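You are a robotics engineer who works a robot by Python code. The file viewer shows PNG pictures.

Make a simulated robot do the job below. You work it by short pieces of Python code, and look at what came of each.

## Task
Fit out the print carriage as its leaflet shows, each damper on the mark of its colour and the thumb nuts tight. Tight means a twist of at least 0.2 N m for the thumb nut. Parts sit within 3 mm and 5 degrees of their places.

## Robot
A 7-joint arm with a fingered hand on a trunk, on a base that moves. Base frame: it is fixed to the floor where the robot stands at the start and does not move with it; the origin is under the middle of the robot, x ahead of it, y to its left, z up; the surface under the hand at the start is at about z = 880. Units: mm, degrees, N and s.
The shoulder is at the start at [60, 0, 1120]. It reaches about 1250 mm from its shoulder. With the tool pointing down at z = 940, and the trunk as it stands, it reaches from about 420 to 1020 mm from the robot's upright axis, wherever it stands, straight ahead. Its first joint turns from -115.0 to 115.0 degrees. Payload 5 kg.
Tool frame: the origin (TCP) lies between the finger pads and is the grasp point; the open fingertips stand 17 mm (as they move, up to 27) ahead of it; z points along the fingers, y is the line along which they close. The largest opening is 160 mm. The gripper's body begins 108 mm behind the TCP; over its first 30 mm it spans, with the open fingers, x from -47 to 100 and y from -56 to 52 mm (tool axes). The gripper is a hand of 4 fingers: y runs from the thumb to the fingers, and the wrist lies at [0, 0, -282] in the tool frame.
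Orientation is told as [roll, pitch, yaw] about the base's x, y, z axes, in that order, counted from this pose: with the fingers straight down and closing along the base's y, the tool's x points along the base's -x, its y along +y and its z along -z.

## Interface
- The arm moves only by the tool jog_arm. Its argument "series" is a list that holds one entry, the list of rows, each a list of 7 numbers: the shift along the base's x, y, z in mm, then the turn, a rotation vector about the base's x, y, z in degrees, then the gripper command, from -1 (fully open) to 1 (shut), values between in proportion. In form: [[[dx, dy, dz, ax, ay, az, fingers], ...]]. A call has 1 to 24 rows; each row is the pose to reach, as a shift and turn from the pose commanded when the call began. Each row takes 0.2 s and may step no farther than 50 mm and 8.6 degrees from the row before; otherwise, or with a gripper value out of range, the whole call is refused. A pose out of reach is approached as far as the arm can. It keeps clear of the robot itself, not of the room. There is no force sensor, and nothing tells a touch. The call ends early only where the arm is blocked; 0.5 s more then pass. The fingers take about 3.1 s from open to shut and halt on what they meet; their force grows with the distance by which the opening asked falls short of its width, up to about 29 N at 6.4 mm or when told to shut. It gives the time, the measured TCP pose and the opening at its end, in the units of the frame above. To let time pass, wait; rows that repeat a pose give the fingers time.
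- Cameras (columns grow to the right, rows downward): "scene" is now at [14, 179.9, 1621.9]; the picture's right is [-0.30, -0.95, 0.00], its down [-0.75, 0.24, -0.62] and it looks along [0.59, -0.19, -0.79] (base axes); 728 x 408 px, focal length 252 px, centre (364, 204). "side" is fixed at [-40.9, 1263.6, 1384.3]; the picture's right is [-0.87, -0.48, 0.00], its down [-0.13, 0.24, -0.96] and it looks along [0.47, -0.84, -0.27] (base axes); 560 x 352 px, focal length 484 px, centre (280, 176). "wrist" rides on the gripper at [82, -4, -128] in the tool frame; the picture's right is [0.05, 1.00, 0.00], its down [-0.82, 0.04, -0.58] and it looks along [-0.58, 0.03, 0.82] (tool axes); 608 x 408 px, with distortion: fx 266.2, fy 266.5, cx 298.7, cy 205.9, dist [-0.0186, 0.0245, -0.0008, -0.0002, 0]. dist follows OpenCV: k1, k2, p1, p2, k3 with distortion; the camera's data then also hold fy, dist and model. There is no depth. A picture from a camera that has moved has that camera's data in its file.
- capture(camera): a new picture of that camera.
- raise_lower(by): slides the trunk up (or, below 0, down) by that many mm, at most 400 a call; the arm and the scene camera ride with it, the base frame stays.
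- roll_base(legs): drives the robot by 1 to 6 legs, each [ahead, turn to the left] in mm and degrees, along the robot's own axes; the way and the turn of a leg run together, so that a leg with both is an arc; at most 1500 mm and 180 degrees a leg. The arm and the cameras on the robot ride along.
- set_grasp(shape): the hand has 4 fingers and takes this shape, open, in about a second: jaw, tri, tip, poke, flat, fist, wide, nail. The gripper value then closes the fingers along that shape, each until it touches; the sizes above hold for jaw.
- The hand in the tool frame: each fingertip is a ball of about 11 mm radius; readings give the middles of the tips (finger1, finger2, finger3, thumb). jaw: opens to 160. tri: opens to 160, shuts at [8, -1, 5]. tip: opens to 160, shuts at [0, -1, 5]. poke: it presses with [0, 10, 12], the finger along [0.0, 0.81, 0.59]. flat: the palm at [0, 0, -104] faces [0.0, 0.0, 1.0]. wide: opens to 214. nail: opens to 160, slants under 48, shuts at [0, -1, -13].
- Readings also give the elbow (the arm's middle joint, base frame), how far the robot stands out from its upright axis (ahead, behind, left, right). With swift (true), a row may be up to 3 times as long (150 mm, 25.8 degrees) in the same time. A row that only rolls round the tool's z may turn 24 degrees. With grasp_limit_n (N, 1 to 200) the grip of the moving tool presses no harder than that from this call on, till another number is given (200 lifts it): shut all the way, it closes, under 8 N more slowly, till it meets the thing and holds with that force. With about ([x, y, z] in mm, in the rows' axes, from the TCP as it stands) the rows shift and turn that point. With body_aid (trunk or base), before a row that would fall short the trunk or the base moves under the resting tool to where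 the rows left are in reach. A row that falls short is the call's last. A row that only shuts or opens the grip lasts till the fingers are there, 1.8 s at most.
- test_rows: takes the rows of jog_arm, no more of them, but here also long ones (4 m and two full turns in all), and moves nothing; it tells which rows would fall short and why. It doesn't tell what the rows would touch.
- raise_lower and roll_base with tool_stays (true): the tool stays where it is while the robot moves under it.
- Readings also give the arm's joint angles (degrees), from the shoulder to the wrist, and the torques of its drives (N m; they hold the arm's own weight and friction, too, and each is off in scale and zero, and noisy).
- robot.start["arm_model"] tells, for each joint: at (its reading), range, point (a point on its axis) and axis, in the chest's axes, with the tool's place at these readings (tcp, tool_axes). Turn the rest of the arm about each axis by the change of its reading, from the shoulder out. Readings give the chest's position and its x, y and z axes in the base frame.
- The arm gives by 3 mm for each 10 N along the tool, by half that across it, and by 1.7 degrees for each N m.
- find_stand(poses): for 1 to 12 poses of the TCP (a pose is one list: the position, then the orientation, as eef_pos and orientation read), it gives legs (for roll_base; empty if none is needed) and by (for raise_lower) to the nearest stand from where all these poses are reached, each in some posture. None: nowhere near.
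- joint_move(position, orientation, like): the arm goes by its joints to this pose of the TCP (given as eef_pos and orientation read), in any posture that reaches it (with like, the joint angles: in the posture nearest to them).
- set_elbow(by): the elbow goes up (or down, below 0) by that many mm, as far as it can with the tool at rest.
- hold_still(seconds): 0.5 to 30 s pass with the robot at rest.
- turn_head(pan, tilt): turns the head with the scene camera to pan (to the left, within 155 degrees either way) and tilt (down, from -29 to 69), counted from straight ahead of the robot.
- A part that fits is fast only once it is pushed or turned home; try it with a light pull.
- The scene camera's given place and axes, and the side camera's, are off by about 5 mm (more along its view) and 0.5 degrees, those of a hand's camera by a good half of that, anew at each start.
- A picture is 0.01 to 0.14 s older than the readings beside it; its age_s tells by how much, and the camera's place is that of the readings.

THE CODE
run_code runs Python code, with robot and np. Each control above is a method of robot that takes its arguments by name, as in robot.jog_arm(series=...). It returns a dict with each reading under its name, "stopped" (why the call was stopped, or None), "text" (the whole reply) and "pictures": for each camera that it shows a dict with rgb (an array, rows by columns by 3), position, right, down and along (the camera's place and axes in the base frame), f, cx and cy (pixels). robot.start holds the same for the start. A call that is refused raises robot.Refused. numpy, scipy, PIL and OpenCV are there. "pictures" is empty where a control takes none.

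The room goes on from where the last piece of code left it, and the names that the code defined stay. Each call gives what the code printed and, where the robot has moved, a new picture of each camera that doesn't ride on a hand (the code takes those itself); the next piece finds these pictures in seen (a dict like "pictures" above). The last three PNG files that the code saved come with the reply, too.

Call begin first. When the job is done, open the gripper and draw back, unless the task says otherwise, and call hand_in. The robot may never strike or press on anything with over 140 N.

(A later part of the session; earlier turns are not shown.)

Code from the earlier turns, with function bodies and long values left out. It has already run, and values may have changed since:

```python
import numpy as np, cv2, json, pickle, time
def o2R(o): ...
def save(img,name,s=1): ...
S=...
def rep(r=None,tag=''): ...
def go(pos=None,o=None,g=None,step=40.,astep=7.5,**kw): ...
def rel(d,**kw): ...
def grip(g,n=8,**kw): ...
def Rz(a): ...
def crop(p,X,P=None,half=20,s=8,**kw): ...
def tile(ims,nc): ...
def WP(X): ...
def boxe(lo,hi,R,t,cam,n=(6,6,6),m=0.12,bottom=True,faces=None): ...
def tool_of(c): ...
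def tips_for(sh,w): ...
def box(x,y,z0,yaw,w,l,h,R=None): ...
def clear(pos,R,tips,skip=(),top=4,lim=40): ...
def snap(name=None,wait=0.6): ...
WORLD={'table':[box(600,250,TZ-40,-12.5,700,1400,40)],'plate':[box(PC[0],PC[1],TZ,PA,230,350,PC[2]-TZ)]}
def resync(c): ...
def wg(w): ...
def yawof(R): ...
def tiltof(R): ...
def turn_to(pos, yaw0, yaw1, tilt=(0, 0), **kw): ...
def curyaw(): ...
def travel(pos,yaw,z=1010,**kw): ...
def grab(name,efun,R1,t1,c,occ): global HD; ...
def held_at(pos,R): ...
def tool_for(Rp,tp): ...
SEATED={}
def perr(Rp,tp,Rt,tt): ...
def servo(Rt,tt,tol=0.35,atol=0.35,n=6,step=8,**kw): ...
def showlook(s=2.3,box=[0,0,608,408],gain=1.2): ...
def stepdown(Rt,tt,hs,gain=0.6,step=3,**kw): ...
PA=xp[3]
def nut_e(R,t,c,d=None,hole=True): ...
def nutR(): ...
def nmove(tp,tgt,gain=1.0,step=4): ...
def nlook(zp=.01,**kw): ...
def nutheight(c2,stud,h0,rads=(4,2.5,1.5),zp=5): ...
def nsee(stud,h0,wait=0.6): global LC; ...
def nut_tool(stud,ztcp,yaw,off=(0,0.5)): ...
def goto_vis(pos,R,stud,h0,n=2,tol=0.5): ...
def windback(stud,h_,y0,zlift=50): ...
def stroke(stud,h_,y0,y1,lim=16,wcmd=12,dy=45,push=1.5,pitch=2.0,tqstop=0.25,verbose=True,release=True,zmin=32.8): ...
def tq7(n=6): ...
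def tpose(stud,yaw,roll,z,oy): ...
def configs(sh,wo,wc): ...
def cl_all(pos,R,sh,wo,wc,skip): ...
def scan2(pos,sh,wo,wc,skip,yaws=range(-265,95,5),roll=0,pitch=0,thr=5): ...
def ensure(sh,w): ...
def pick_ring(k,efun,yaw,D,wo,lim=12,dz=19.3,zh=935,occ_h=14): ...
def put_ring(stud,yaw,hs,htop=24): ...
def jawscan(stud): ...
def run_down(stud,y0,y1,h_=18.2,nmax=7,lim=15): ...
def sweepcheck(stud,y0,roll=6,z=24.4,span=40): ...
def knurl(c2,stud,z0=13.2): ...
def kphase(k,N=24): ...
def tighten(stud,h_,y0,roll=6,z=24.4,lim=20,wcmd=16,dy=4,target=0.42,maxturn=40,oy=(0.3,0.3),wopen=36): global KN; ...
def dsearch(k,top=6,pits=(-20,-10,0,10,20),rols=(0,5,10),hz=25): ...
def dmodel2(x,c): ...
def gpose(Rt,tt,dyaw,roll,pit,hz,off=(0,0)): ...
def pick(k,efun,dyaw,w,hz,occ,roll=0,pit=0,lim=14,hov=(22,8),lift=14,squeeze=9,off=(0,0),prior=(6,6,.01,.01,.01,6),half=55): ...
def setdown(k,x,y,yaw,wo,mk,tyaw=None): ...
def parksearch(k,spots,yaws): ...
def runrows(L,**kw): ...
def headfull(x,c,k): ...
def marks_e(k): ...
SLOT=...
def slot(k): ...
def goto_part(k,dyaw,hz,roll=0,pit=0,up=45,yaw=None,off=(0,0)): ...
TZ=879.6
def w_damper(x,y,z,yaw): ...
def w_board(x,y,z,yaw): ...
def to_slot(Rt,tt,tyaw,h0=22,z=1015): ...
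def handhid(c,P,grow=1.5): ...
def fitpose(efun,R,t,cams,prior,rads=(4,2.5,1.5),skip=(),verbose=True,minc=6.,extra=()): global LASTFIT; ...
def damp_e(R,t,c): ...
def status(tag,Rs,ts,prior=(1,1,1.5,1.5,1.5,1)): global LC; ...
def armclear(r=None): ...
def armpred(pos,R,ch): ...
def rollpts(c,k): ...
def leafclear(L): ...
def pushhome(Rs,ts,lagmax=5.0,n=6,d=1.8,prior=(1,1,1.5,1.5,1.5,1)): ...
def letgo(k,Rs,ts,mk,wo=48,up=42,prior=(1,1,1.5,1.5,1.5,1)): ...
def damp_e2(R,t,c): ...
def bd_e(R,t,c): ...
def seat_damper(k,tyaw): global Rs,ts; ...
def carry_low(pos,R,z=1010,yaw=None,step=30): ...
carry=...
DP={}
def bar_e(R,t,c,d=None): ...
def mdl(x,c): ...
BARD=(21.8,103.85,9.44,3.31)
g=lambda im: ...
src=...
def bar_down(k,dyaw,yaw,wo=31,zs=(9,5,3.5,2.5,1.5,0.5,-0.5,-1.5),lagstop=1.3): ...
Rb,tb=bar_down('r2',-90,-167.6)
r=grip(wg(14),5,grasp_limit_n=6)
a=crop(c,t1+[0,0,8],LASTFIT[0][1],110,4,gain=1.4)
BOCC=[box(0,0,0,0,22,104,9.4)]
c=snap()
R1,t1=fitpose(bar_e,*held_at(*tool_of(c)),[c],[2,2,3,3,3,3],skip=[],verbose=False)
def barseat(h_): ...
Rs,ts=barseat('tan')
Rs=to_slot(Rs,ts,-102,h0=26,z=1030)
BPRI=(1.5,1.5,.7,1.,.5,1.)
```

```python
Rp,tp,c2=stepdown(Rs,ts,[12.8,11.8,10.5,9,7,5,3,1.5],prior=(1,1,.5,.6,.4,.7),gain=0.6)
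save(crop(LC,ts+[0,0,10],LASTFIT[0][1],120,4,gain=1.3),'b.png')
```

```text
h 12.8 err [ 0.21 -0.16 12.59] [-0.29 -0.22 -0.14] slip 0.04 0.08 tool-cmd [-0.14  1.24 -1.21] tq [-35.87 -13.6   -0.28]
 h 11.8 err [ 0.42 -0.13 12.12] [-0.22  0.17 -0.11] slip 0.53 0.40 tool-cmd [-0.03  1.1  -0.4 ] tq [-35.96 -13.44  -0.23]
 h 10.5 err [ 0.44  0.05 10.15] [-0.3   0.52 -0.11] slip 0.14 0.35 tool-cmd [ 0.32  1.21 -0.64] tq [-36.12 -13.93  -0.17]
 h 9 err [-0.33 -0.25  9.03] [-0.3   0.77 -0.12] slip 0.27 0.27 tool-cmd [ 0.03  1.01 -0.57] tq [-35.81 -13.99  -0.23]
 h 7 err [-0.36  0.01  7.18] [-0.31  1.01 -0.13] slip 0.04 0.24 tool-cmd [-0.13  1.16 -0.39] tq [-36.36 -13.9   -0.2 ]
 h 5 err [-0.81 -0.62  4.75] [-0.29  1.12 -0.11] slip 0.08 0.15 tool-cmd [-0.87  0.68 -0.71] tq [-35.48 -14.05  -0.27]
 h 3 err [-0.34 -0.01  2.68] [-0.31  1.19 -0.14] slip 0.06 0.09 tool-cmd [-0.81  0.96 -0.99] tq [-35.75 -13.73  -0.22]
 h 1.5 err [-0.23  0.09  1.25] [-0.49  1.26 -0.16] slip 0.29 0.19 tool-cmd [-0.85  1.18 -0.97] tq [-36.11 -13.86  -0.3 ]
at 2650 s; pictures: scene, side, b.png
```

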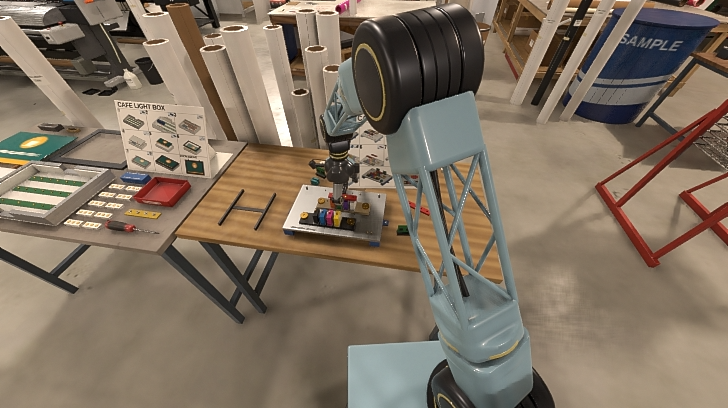

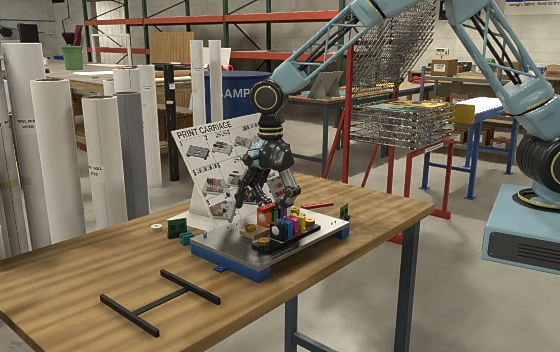

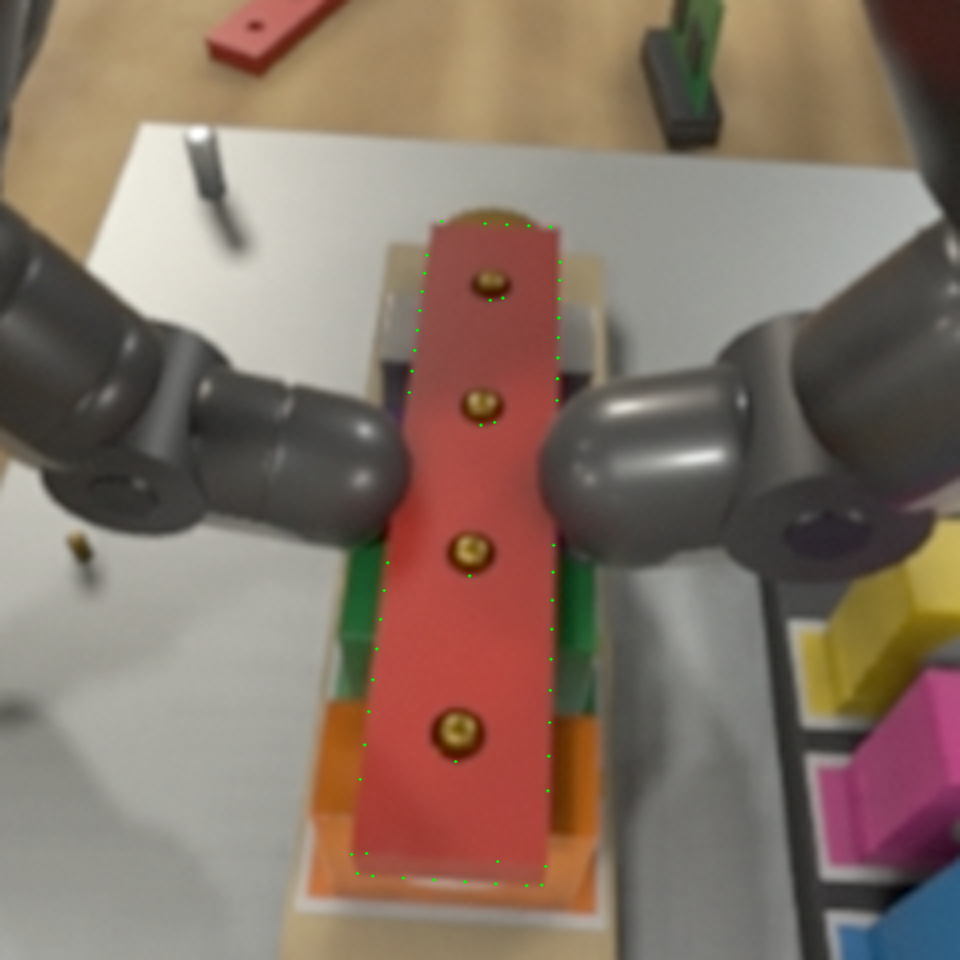

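```python
def bar_e2(R,t,c):
    w,l,h,rh=BARD; return boxe([-w/2,-l/2,0],[w/2,l/2,h],R,t,c,(8,26,2),m=0.06)
HD.e=bar_e2
Rp,tp=pushhome(Rs,ts,lagmax=3.5,n=6,d=1.5,prior=(.7,.7,1.5,.6,.6,.5))
a=crop(LC,ts+[0,0,10],LASTFIT[0][1],120,3,gain=1.3)
def w_bar(x,y,z,yaw): return [box(x,y,z,yaw,22,104,9.4)]
Rp,tp=letgo('bar_tan',Rs,ts,w_bar,wo=32,up=35,prior=(.7,.7,1.5,.6,.6,.5)); rep()
save(tile([a,crop(LC,ts+[0,0,10],LASTFIT[0][1],120,3,gain=1.3)],2),'b.png')
```

```text
push part [ 0.47 -0.38  0.68] [ 0.05 -0.3  -0.03] tool h 0.09 lag [ 0.12  0.35 -0.72] tq [-36.22 -13.63] 16.7
 push part [ 0.61 -0.23  0.34] [-0.37 -0.32  0.01] tool h -0.60 lag [0.14 0.54 0.09] tq [-34.17 -12.83] 16.8
 push part [ 0.87 -0.24 -0.24] [-0.21  0.22  0.03] tool h -1.60 lag [0.22 0.59 0.59] tq [-33.67 -12.39] 17.0
 push part [ 0.95 -0.23 -0.23] [-0.31  0.21  0.04] tool h -2.24 lag [0.27 0.66 1.45] tq [-32.15 -11.7 ] 18.0
 push part [ 0.95 -0.21 -0.4 ] [-0.29  0.27  0.05] tool h -2.50 lag [0.39 0.69 2.69] tq [-30.04 -10.58] 18.0
 push part [ 0.93 -0.21 -0.41] [-0.24  0.31  0.07] tool h -2.55 lag [0.41 0.69 4.06] tq [-29.6  -10.44] 17.9
 neutral part [ 0.94  0.13 -0.25] [-0.39  0.3   0.04] tool h -1.97 lag [0.46 1.07 1.58] tq [-32.17 -12.06] 17.4
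 open part [ 0.9   0.18 -0.16] [-0.21  0.3   0.11] tool h -4.22 lag [ 0.43  1.27 -0.67] tq [-36.07 -14.16] 32.6
check [ 0.87  1.11 -0.14] [-0.77  0.29 -0.03]
 t 2663.3 pos [535.8, 247.9, 1002.1] ori [-2.0, -0.4, -102.3] w 31.7 stop None q [-27.7, 29.6, -7.8, 98.8, 5.7, 53.7, 29.6]
at 2663 s; pictures: scene, side, a.png, b.png
```

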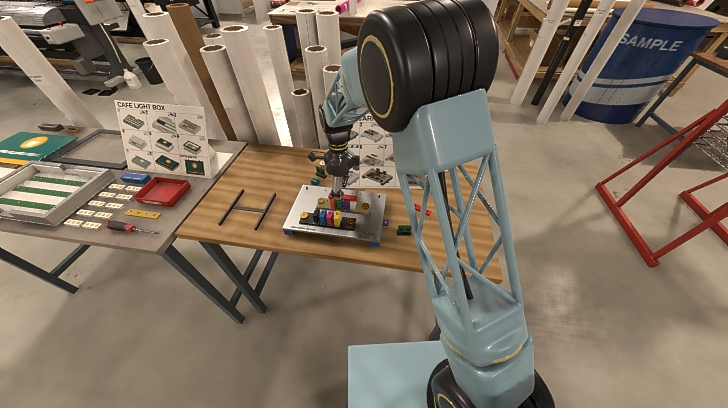

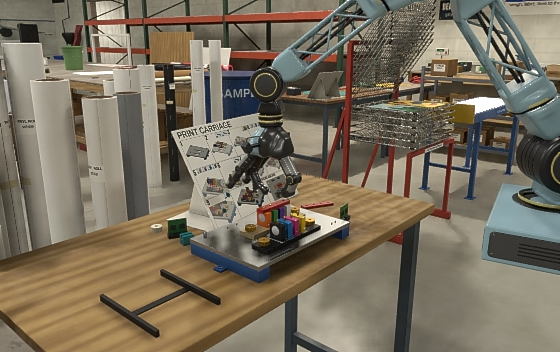

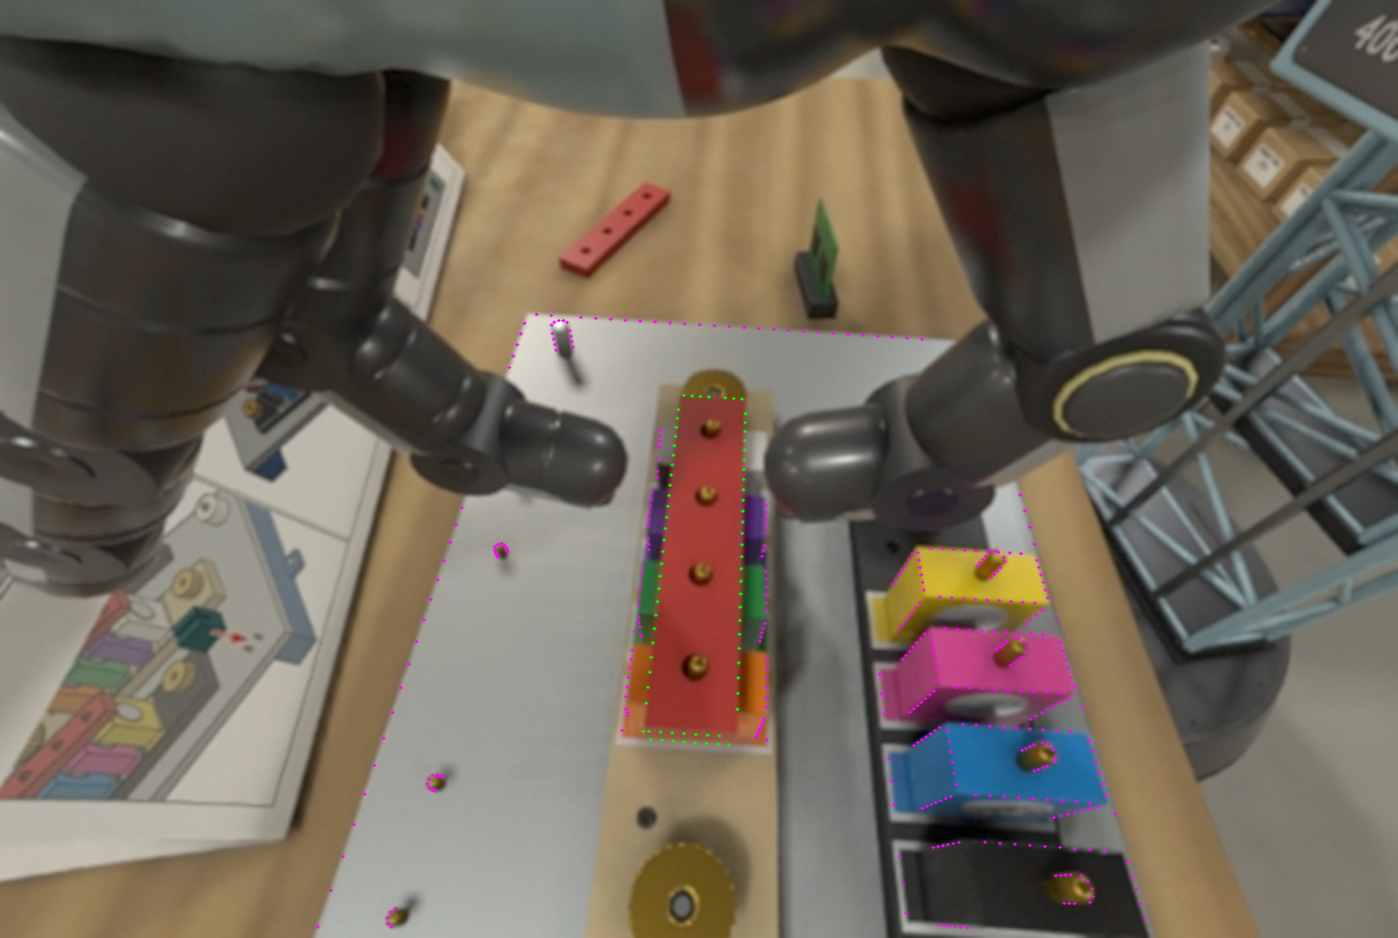

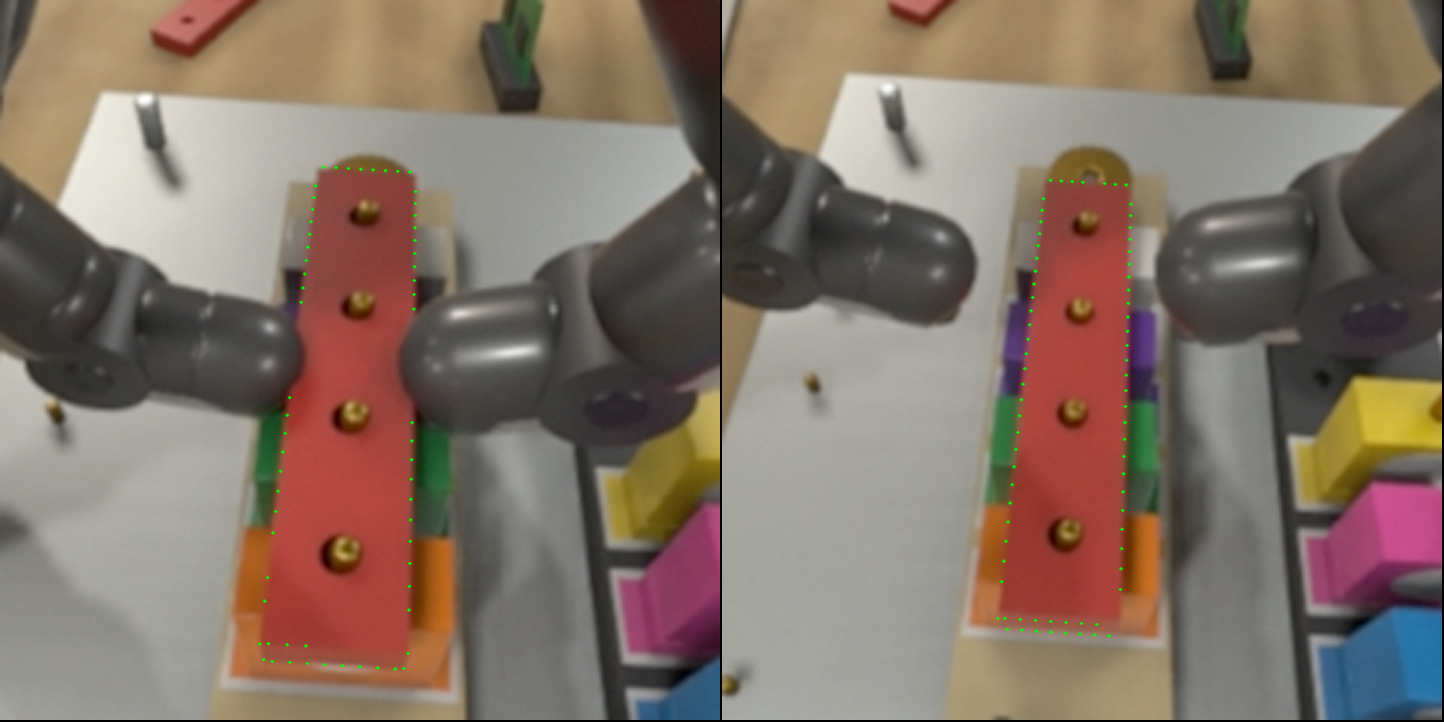

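```python
go([S.pos[0],S.pos[1],1035]); go([510,80,1035]); travel([520,-40,1000],52,z=1035); ensure('jaw',36)
b=WORLD['r1'][0]; Rt,tt=b['R'].copy(),b['t'].copy()
def gp(z):
    R=o2R([0,0,yawof(Rt)+90]); return tt+[0,0,z],R
print(clear(*gp(20.5),S.last['fingertips'],skip=['r1','table']))
go(*gp(50),step=20)
for z in (32,24):
    c=snap(); resync(c); Rt,tt=fitpose(bar_e,Rt,tt,[c],(5,5,.01,.01,.01,4),skip=['r1'],verbose=False); go(*gp(z),step=7)
c=snap(); p,Rm=tool_of(c); print(Rm.T@(tt-p)); go(S.pos+[0,0,TZ+20.0-p[2]],step=3); c=snap(); print(tool_of(c)[0][2]-TZ,c['tq'][[1,3]])
r=grip(wg(15),4,grasp_limit_n=5); print(r['gripper_width'],r['fingertips'])
c=snap(); R1,t1=fitpose(bar_e,Rt,tt,[c],[3,3,1.,2,2,3],skip=['r1'],verbose=False); a=crop(c,t1+[0,0,8],LASTFIT[0][1],110,4,gain=1.4)
grab('r1',bar_e,R1,t1,c,BOCC); print('in hand',HD.t,tiltof(R1))
rel([0,0,3],step=3); c=snap(); R1,t1=fitpose(bar_e,R1,t1+[0,0,1.5],[c],[2,2,3,3,3,3],skip=[],verbose=False); pos,R=tool_of(c); print('lifted ',R.T@(t1-pos),tiltof(R1),t1)
save(tile([a,crop(c,t1+[0,0,8],LASTFIT[0][1],110,4,gain=1.4)],2),'b.png')
```

```text
[]
[ 0.29 -0.65 23.26]
20.905635225848528 [-34.56 -11.58]
16.6 [[29.7, 17.8, 5.8], [-0.3, 17.7, 6.0], [-30.3, 18.6, 6.6], [-0.8, -19.7, 3.1]]
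in hand [ 0.42 -0.43 21.44] [-0.19 -0.04]
lifted  [ 0.89 -0.56 23.72] [-0.17 -0.39] [543.64 -46.08 878.57]
at 2686 s; pictures: scene, side, b.png
```

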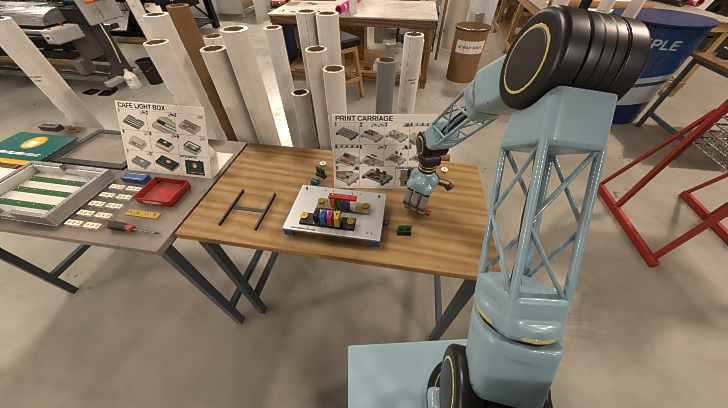

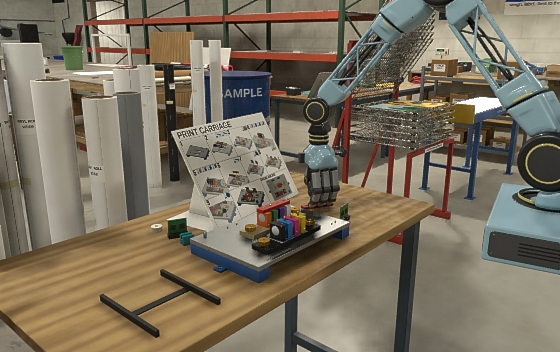

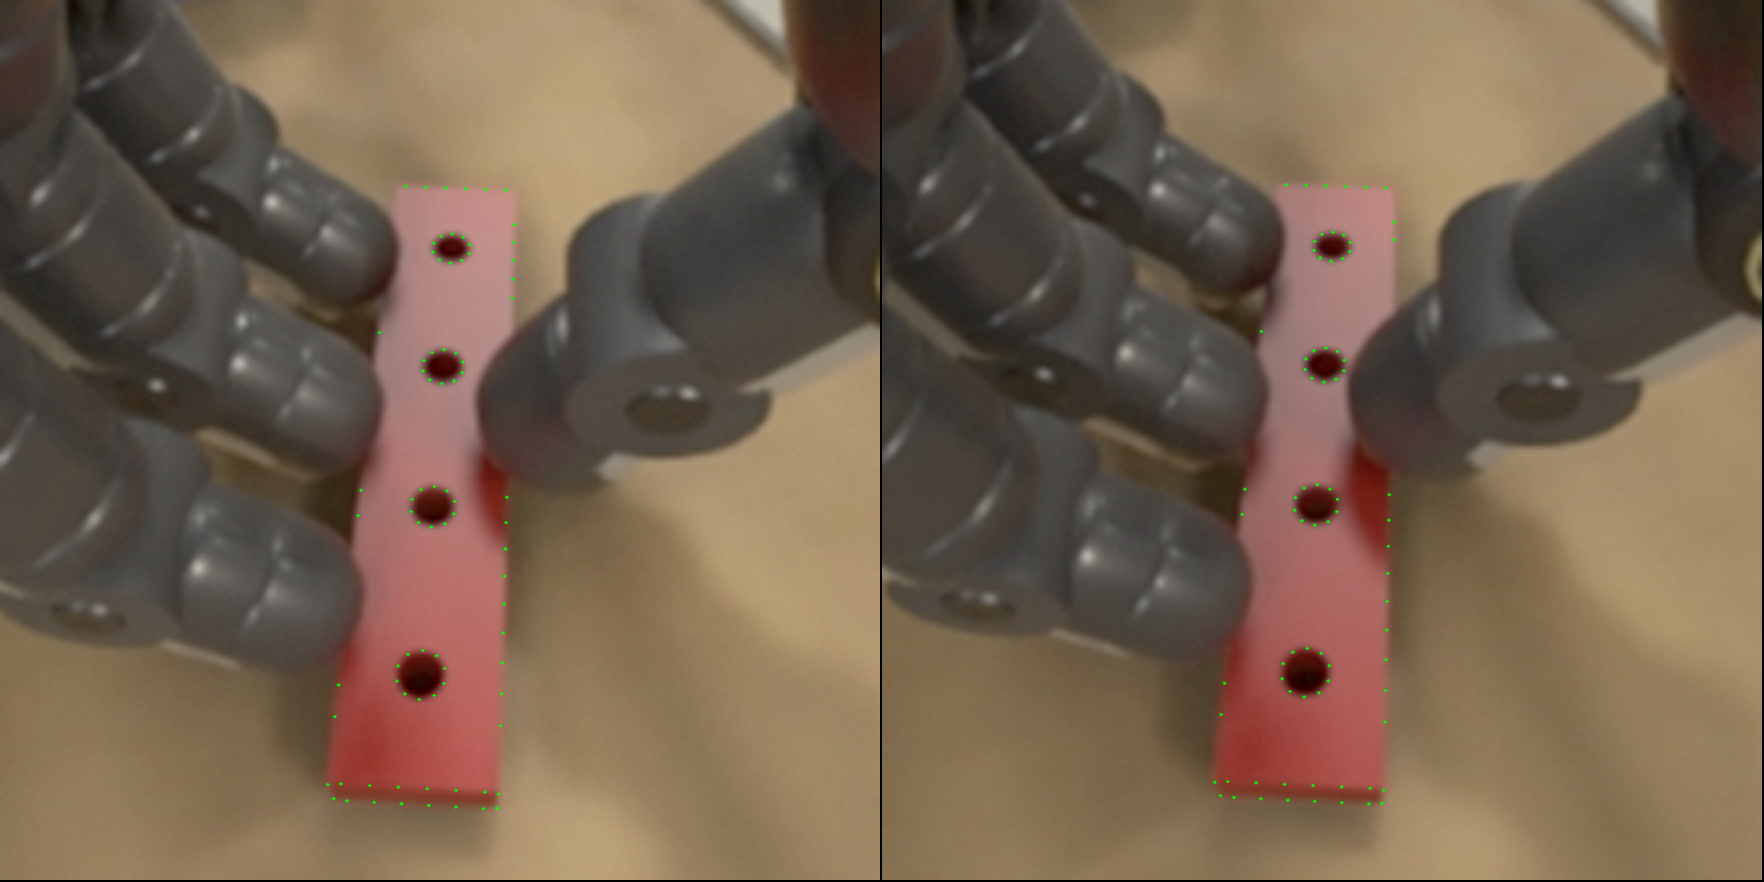

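```python
grip(wg(24),3); c=snap(); p,Rm=tool_of(c); go(S.pos+[0,0,TZ+21.0-p[2]],step=3); r=grip(wg(21.5),3); print(r['gripper_width'],r['fingertips'])
y0=curyaw(); turn_to(S.pos,y0,-10,astep=3)
c=snap(); R1,t1=fitpose(bar_e,Rz(-100),tt,[c],(5,5,.01,.01,.01,4),skip=[],verbose=False); print(t1,yawof(R1),tool_of(c)[0]); a=crop(c,t1+[0,0,8],LASTFIT[0][1],110,4,gain=1.4)
d=S.R@[0,-50,0]; rel(d,step=5)
grip(wg(36),3); rel([0,0,30],step=8); c=snap(); R1,t1=fitpose(bar_e,R1,t1+d+S.R@[0,1,0],[c],(5,5,.01,.01,.01,4),skip=[],verbose=False); print(t1,yawof(R1))
WORLD['r1']=w_bar(t1[0],t1[1],TZ,yawof(R1))
save(tile([a,crop(c,t1+[0,0,8],LASTFIT[0][1],110,4,gain=1.4)],2),'b.png')
print(clear(t1+[0,0,-1],o2R([0,0,yawof(R1)+90]),tips_for('nail',31),skip=['r1','table']))
```

```text
22.0 [[29.6, 21.5, 5.7], [-0.5, 20.7, 6.4], [-30.5, 21.5, 5.8], [-0.1, -23.0, 3.9]]
[545.44 -46.34 879.6 ] -99.58856871130033 [544.75 -45.54 901.31]
[535.69 -92.77 879.6 ] -99.96267520025069
[]
at 2700 s; pictures: scene, side, b.png
```

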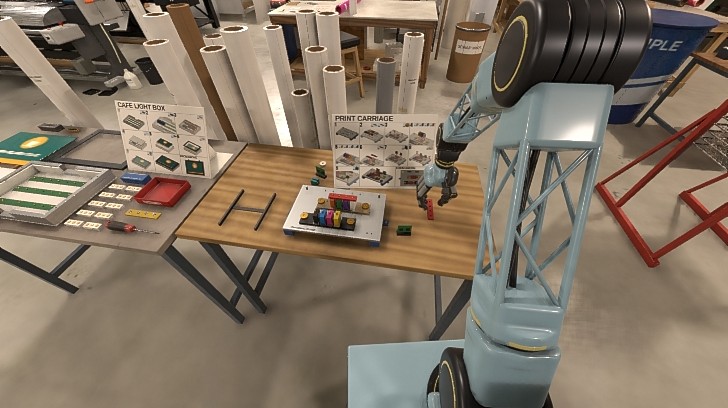

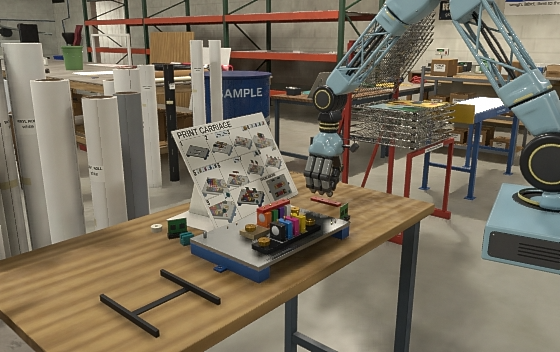

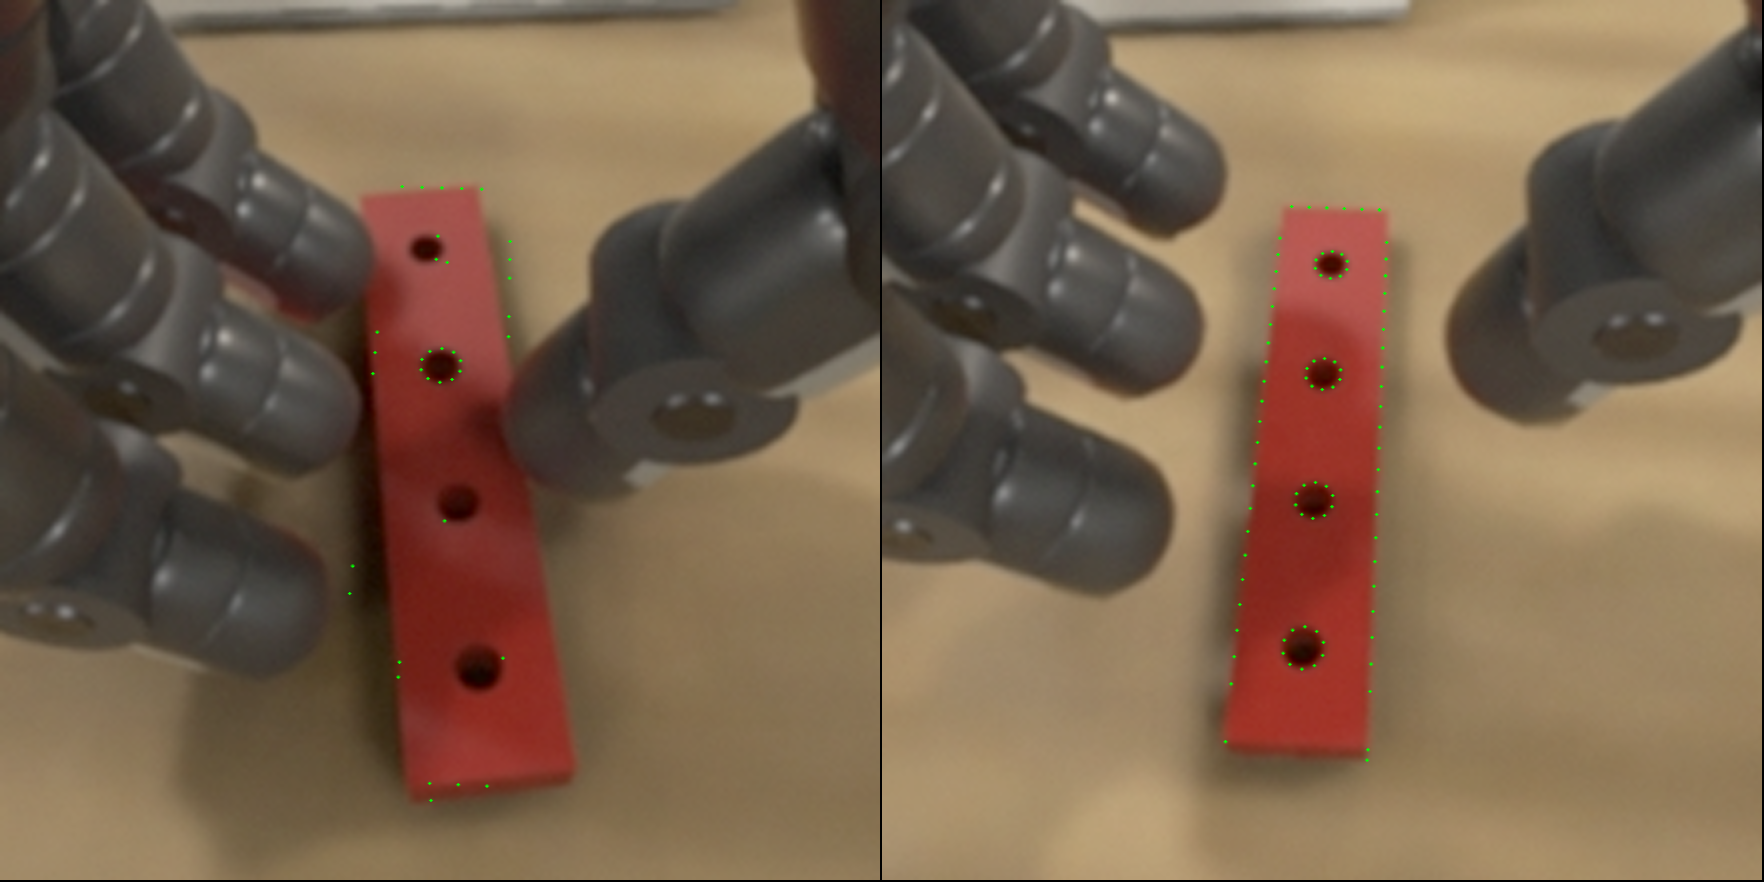

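```python
go([S.pos[0],S.pos[1],990]); Rb,tb=bar_down('r1',90,-10,zs=(9,4,1.5,0))
for i in range(5):
    rel([0,0,-1],step=2); c=snap(); p,Rm=tool_of(c); print('tool %.2f'%(p[2]-TZ),'cmd %.2f'%(S.pos[2]-TZ),c['tq'][[1,3]])
    if S.pos[2]-TZ<-2.7: break
r=grip(wg(14),5,grasp_limit_n=6); print(r['gripper_width'],r['fingertips'])
c=snap(); R1,t1=fitpose(bar_e,Rb,tb,[c],[3,3,1.5,3,3,3],skip=['r1'],verbose=False); a=crop(c,t1+[0,0,8],LASTFIT[0][1],110,4,gain=1.4)
grab('r1',bar_e,R1,t1,c,BOCC); print('in hand',HD.t,'tilt',tiltof(R1),'yaw',round(yawof(R1),1),t1)
rel([0,0,14],step=4); c=snap()
R1,t1=fitpose(bar_e,*held_at(*tool_of(c)),[c],[2,2,3,3,3,3],skip=[],verbose=False); grab('r1',bar_e,R1,t1,c,BOCC); print('lifted ',HD.t,'tilt',tiltof(R1),'yaw',round(yawof(R1),1),t1,S.last['gripper_width'],S.last['fingertips'])
save(tile([a,crop(c,t1+[0,0,8],LASTFIT[0][1],110,4,gain=1.4)],2),'b.png')
```

```text
err [-0.18 -0.29  0.38] bar [536.48 -93.37 879.6 ] -100.0
 z 9 tool 8.93 lag -0.07 bar in tool [ 0.22 -0.05  9.05] tq [-34.91 -11.38] [-0.2, 26.1, -12.0] [0.5, -27.4, -13.9]
 z 4 tool 3.81 lag -0.19 bar in tool [0.47 0.56 4.31] tq [-34.89 -11.62] [-0.2, 26.1, -12.0] [0.5, -27.4, -13.9]
 z 1.5 tool 2.17 lag 0.67 bar in tool [0.49 0.55 1.71] tq [-34.94 -10.92] [-0.2, 26.1, -12.0] [0.5, -27.4, -13.9]
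 z 0 tool 0.64 lag 0.64 bar in tool [0.62 0.52 0.51] tq [-35.22 -11.27] [-0.2, 26.1, -12.0] [0.5, -27.4, -13.9]
tool -0.70 cmd -0.62 [-34.85 -11.21]
tool -0.91 cmd -1.62 [-33.21 -10.74]
tool -0.64 cmd -2.62 [-32.02 -10.39]
tool -0.95 cmd -3.62 [-30.27  -8.34]
18.7 [[29.4, 117.0, -7.8], [0.0, 17.7, -13.3], [-30.4, 117.6, -9.4], [0.0, -23.3, -14.4]]
in hand [-0.39 -1.09 -0.73] tilt [ 2.19 -0.48] yaw -99.9 [535.72 -91.14 879.75]
lifted  [-0.27 -1.1  -0.83] tilt [ 1.46 -0.41] yaw -99.8 [536.53 -93.6  891.75] 16.6 [[30.3, 106.3, 0.5], [0.1, 17.4, -12.5], [-30.0, 98.7, 2.9], [0.5, -22.1, -13.8]]
at 2724 s; pictures: scene, side, a.png, b.png
```

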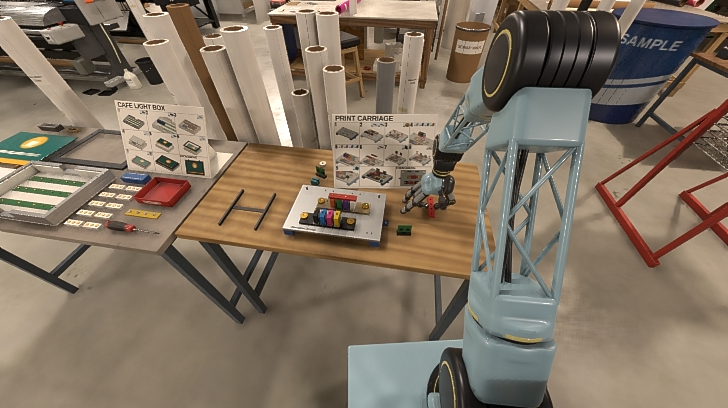

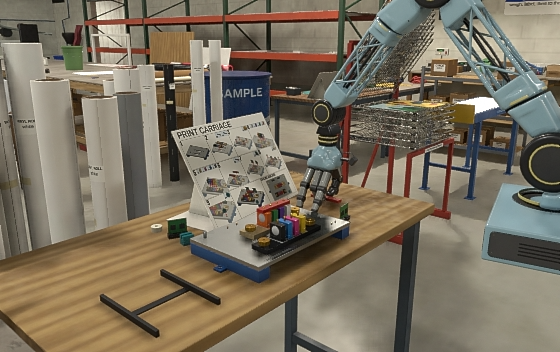

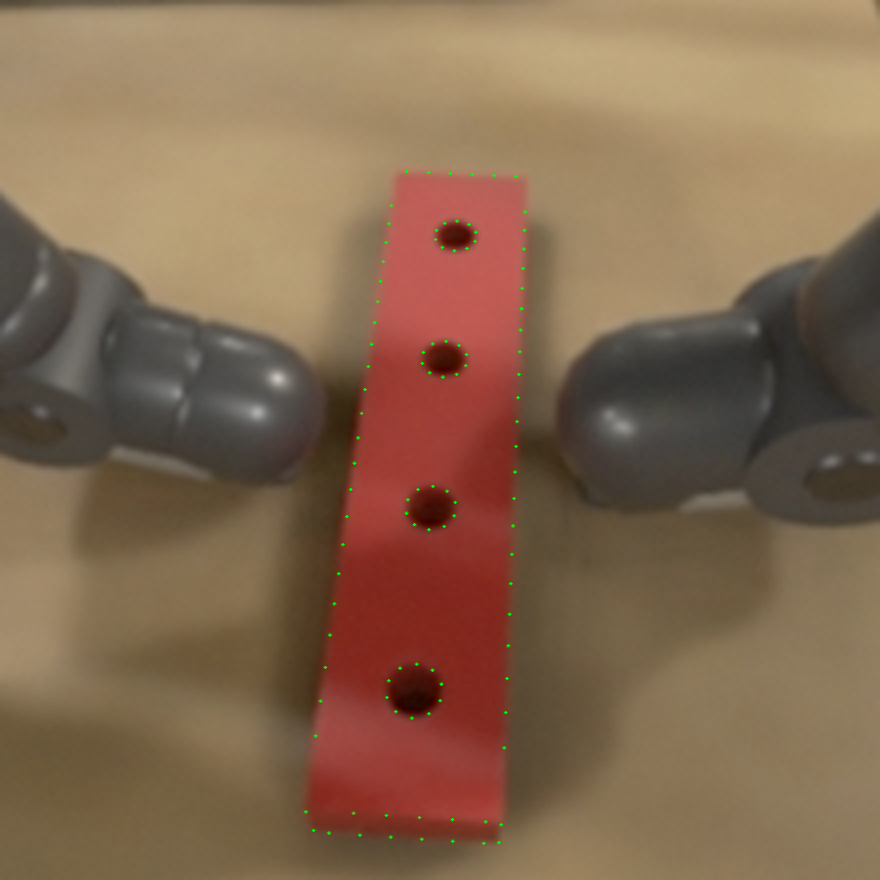

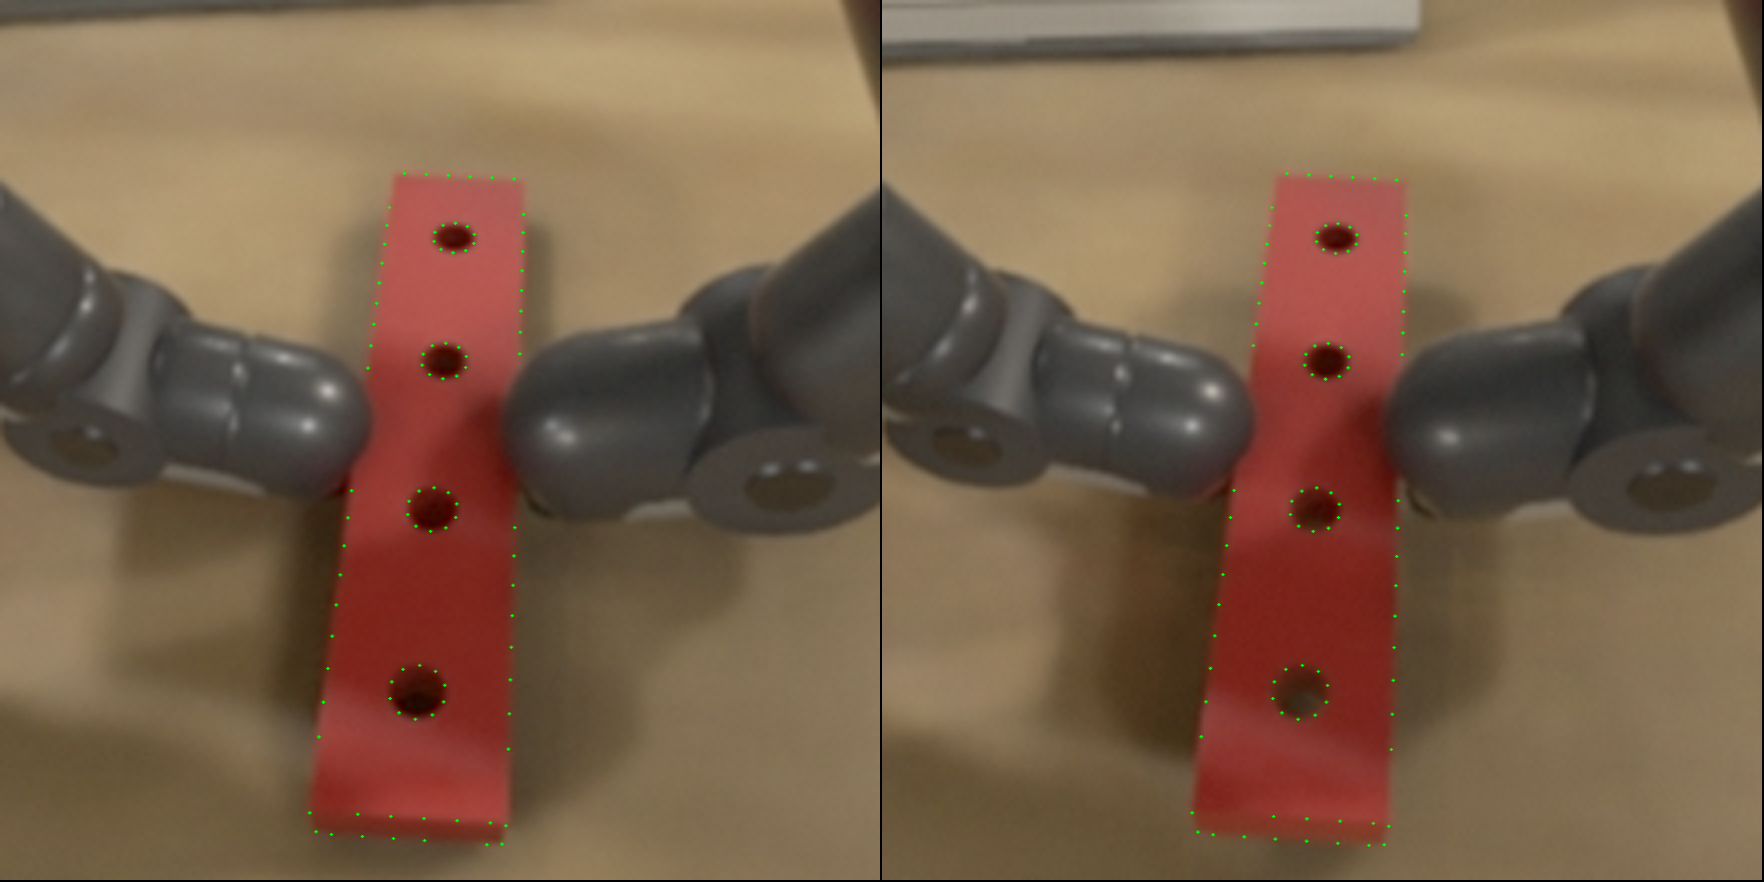

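```python
go([S.pos[0],S.pos[1],1000],step=8); go([490,50,1030],step=20)
Rs,ts=barseat('blk'); print(WP(ts),yawof(Rs))
Rs=to_slot(Rs,ts,78,h0=26,z=1030)
pos,R=tool_for(Rs,ts); print(clear(pos+[0,0,-2],R,tips_for('nail',29),top=8))
Rp,tp,c2=servo(Rs,ts+[0,0,14.5],tol=0.45,atol=0.45,n=5,prior=BPRI); save(showlook(),'a.png'); rep()
```

```text
[-64.36  19.95  50.96] -12.142986065403628
seat clearance [(0.9, 'pink', 1), (1.2, 'blue', 1), (11.8, 'orange', 3), (13.0, 'bar_tan', 3)]
[(1.2, 'pink', 1), (1.4, 'blue', 1), (6.8, 'orange', 3), (8.3, 'bar_tan', 3), (14.6, 'green', 3), (20.0, 'yellow', 1), (20.5, 'black', 1), (32.6, 'blk_pins', 1)]
 servo err [-0.82 -0.9  11.19] [-0.16 -0.01  0.03] inhand [-0.33 -1.15 -0.66]
 servo err [-0.21 -0.01 -0.69] [-0.14  0.19  0.02] inhand [-0.44 -1.11 -0.55]
 t 2736.4 pos [460.9, 306.2, 983.6] ori [-1.5, 0.0, 78.2] w 16.7 stop None q [-13.2, 26.6, 21.2, 108.6, -14.3, 46.2, -126.3]
at 2736 s; pictures: scene, side, a.png
```

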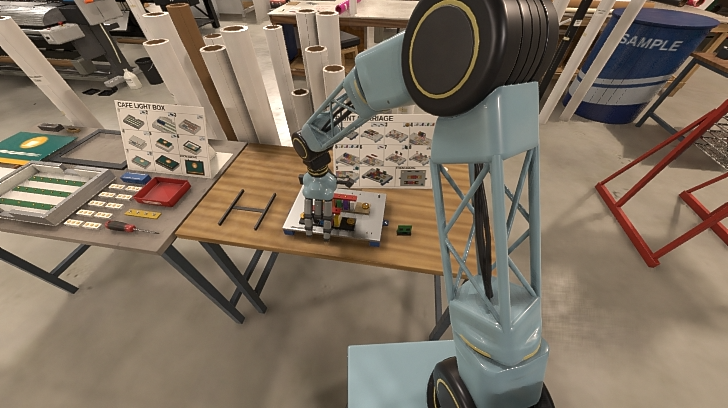

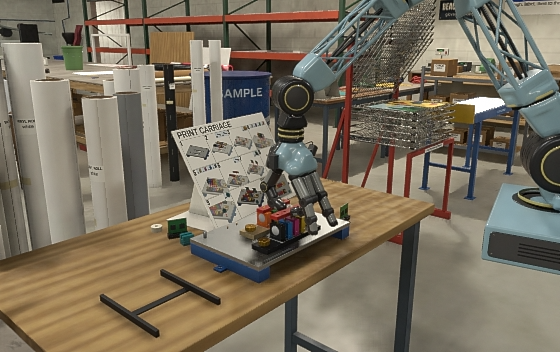

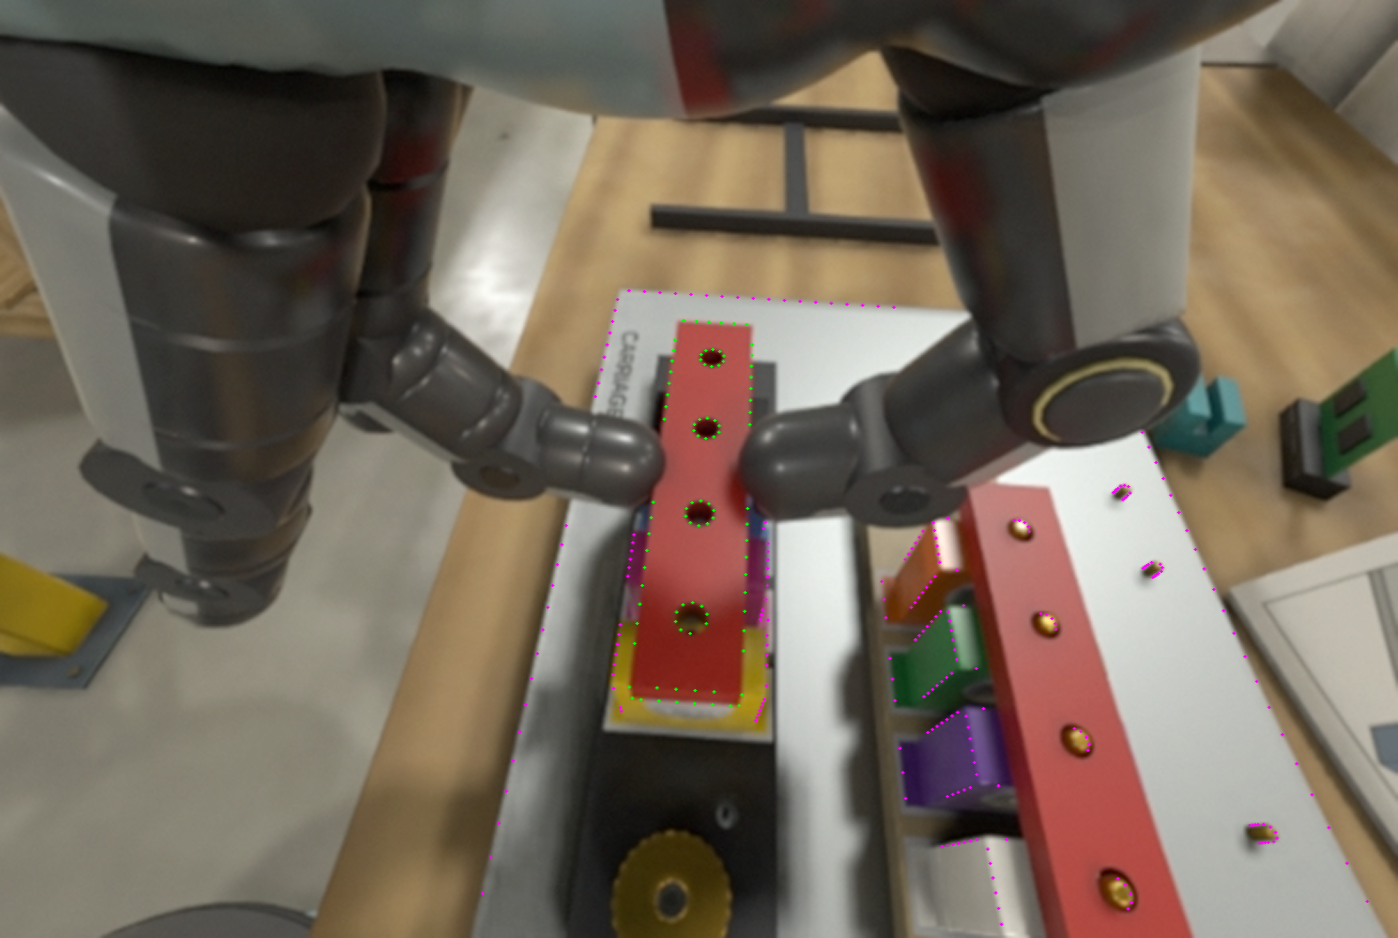

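```python
Rp,tp,c2=stepdown(Rs,ts,[12.8,11.8,10.5,9,7,5,3,1.5],prior=(1,1,.5,.6,.4,.7),gain=0.6); e,an=perr(Rp,tp,Rs,ts)
a0=crop(LC,ts+[0,0,10],LASTFIT[0][1],120,2.5,gain=1.3); ims=[a0]
if e[2]<2.6 and abs(an[0])<1.2:
    HD.e=bar_e2
    Rp,tp=pushhome(Rs,ts,lagmax=3.5,n=6,d=1.5,prior=(.7,.7,1.5,.6,.6,.5))
    ims.append(crop(LC,ts+[0,0,10],LASTFIT[0][1],120,2.5,gain=1.3))
    Rp,tp=letgo('bar_blk',Rs,ts,w_bar,wo=28,up=35,prior=(.7,.7,1.5,.6,.6,.5)); rep()
    ims.append(crop(LC,ts+[0,0,10],LASTFIT[0][1],120,2.5,gain=1.3))
save(tile(ims,3),'b.png')
```

```text
h 12.8 err [ 0.81  0.29 13.47] [-0.08  0.23  0.03] slip 0.02 0.08 tool-cmd [-0.3  -0.74 -0.05] tq [-31.84 -13.19  -0.14]
 h 11.8 err [ 0.29  0.61 11.16] [-0.05  0.29  0.04] slip 0.04 0.08 tool-cmd [-0.23 -0.26 -0.66] tq [-31.72 -13.    -0.09]
 h 10.5 err [ 0.36  0.56 10.28] [-0.07  0.35  0.02] slip 0.03 0.06 tool-cmd [ 0.08 -0.01 -0.85] tq [-31.95 -13.3   -0.15]
 h 9 err [-0.47 -0.3   9.06] [-0.07  0.42  0.02] slip 0.08 0.04 tool-cmd [-0.63 -0.45 -0.73] tq [-31.1  -12.82  -0.14]
 h 7 err [0.55 0.05 6.72] [-0.09  0.44  0.03] slip 0.03 0.06 tool-cmd [ 0.14 -0.44 -1.04] tq [-32.24 -13.02  -0.17]
 h 5 err [0.61 0.18 5.6 ] [-0.11  0.47  0.03] slip 0.08 0.03 tool-cmd [ 0.55 -0.35 -0.53] tq [-31.91 -13.01  -0.19]
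 h 3 err [0.13 0.02 2.53] [-0.05  0.45  0.03] slip 0.04 0.07 tool-cmd [ 0.44 -0.38 -0.96] tq [-31.54 -12.74  -0.17]
 h 1.5 err [ 0.37 -0.71  1.04] [0.11 0.64 0.02] slip 0.29 0.25 tool-cmd [ 0.48 -1.21 -1.16] tq [-31.69 -12.85  -0.17]
 push part [ 0.15 -0.44 -0.02] [0.19 0.55 0.03] tool h 0.31 lag [-0.05 -0.92 -0.11] tq [-30.48 -11.93] 17.0
 push part [-0.1  -0.54 -0.01] [0.08 0.56 0.02] tool h -0.39 lag [-0.08 -0.88  0.69] tq [-29.55 -11.83] 17.3
 push part [ 0.5  -0.29 -0.09] [-0.04  0.7  -0.09] tool h -0.91 lag [ 0.82 -0.69  1.66] tq [-28.57 -11.3 ] 17.5
 push part [ 0.25 -0.26 -0.41] [-0.1   0.34 -0.04] tool h -1.61 lag [ 0.77 -0.63  2.46] tq [-28.19 -10.95] 17.4
 push part [ 0.05 -0.33 -0.68] [-0.02 -0.01 -0.06] tool h -2.41 lag [ 0.4  -0.62  3.17] tq [-27.36  -9.02] 18.1
 push part [-0.   -0.39 -0.68] [-0.02  0.05 -0.07] tool h -2.57 lag [ 0.21 -0.82  3.93] tq [-25.44  -7.58] 18.2
 neutral part [-0.29 -0.76 -0.75] [-0.04 -0.04  0.14] tool h -2.08 lag [-0.04 -1.03  1.49] tq [-28.35 -10.75] 17.6
 open part [-0.17 -0.69 -0.88] [ 0.05 -0.07  0.11] tool h -2.86 lag [ 0.43 -1.11  0.71] tq [-29.3  -10.39] 26.7
check [-0.21 -0.54 -0.78] [0.23 0.43 0.07]
 t 2757.4 pos [459.8, 304.6, 1001.1] ori [-1.5, 0.0, 78.2] w 27.6 stop None q [-12.4, 25.4, 22.0, 108.0, -13.8, 48.1, -126.8]
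at 2757 s; pictures: scene, side, a.png, b.png
```

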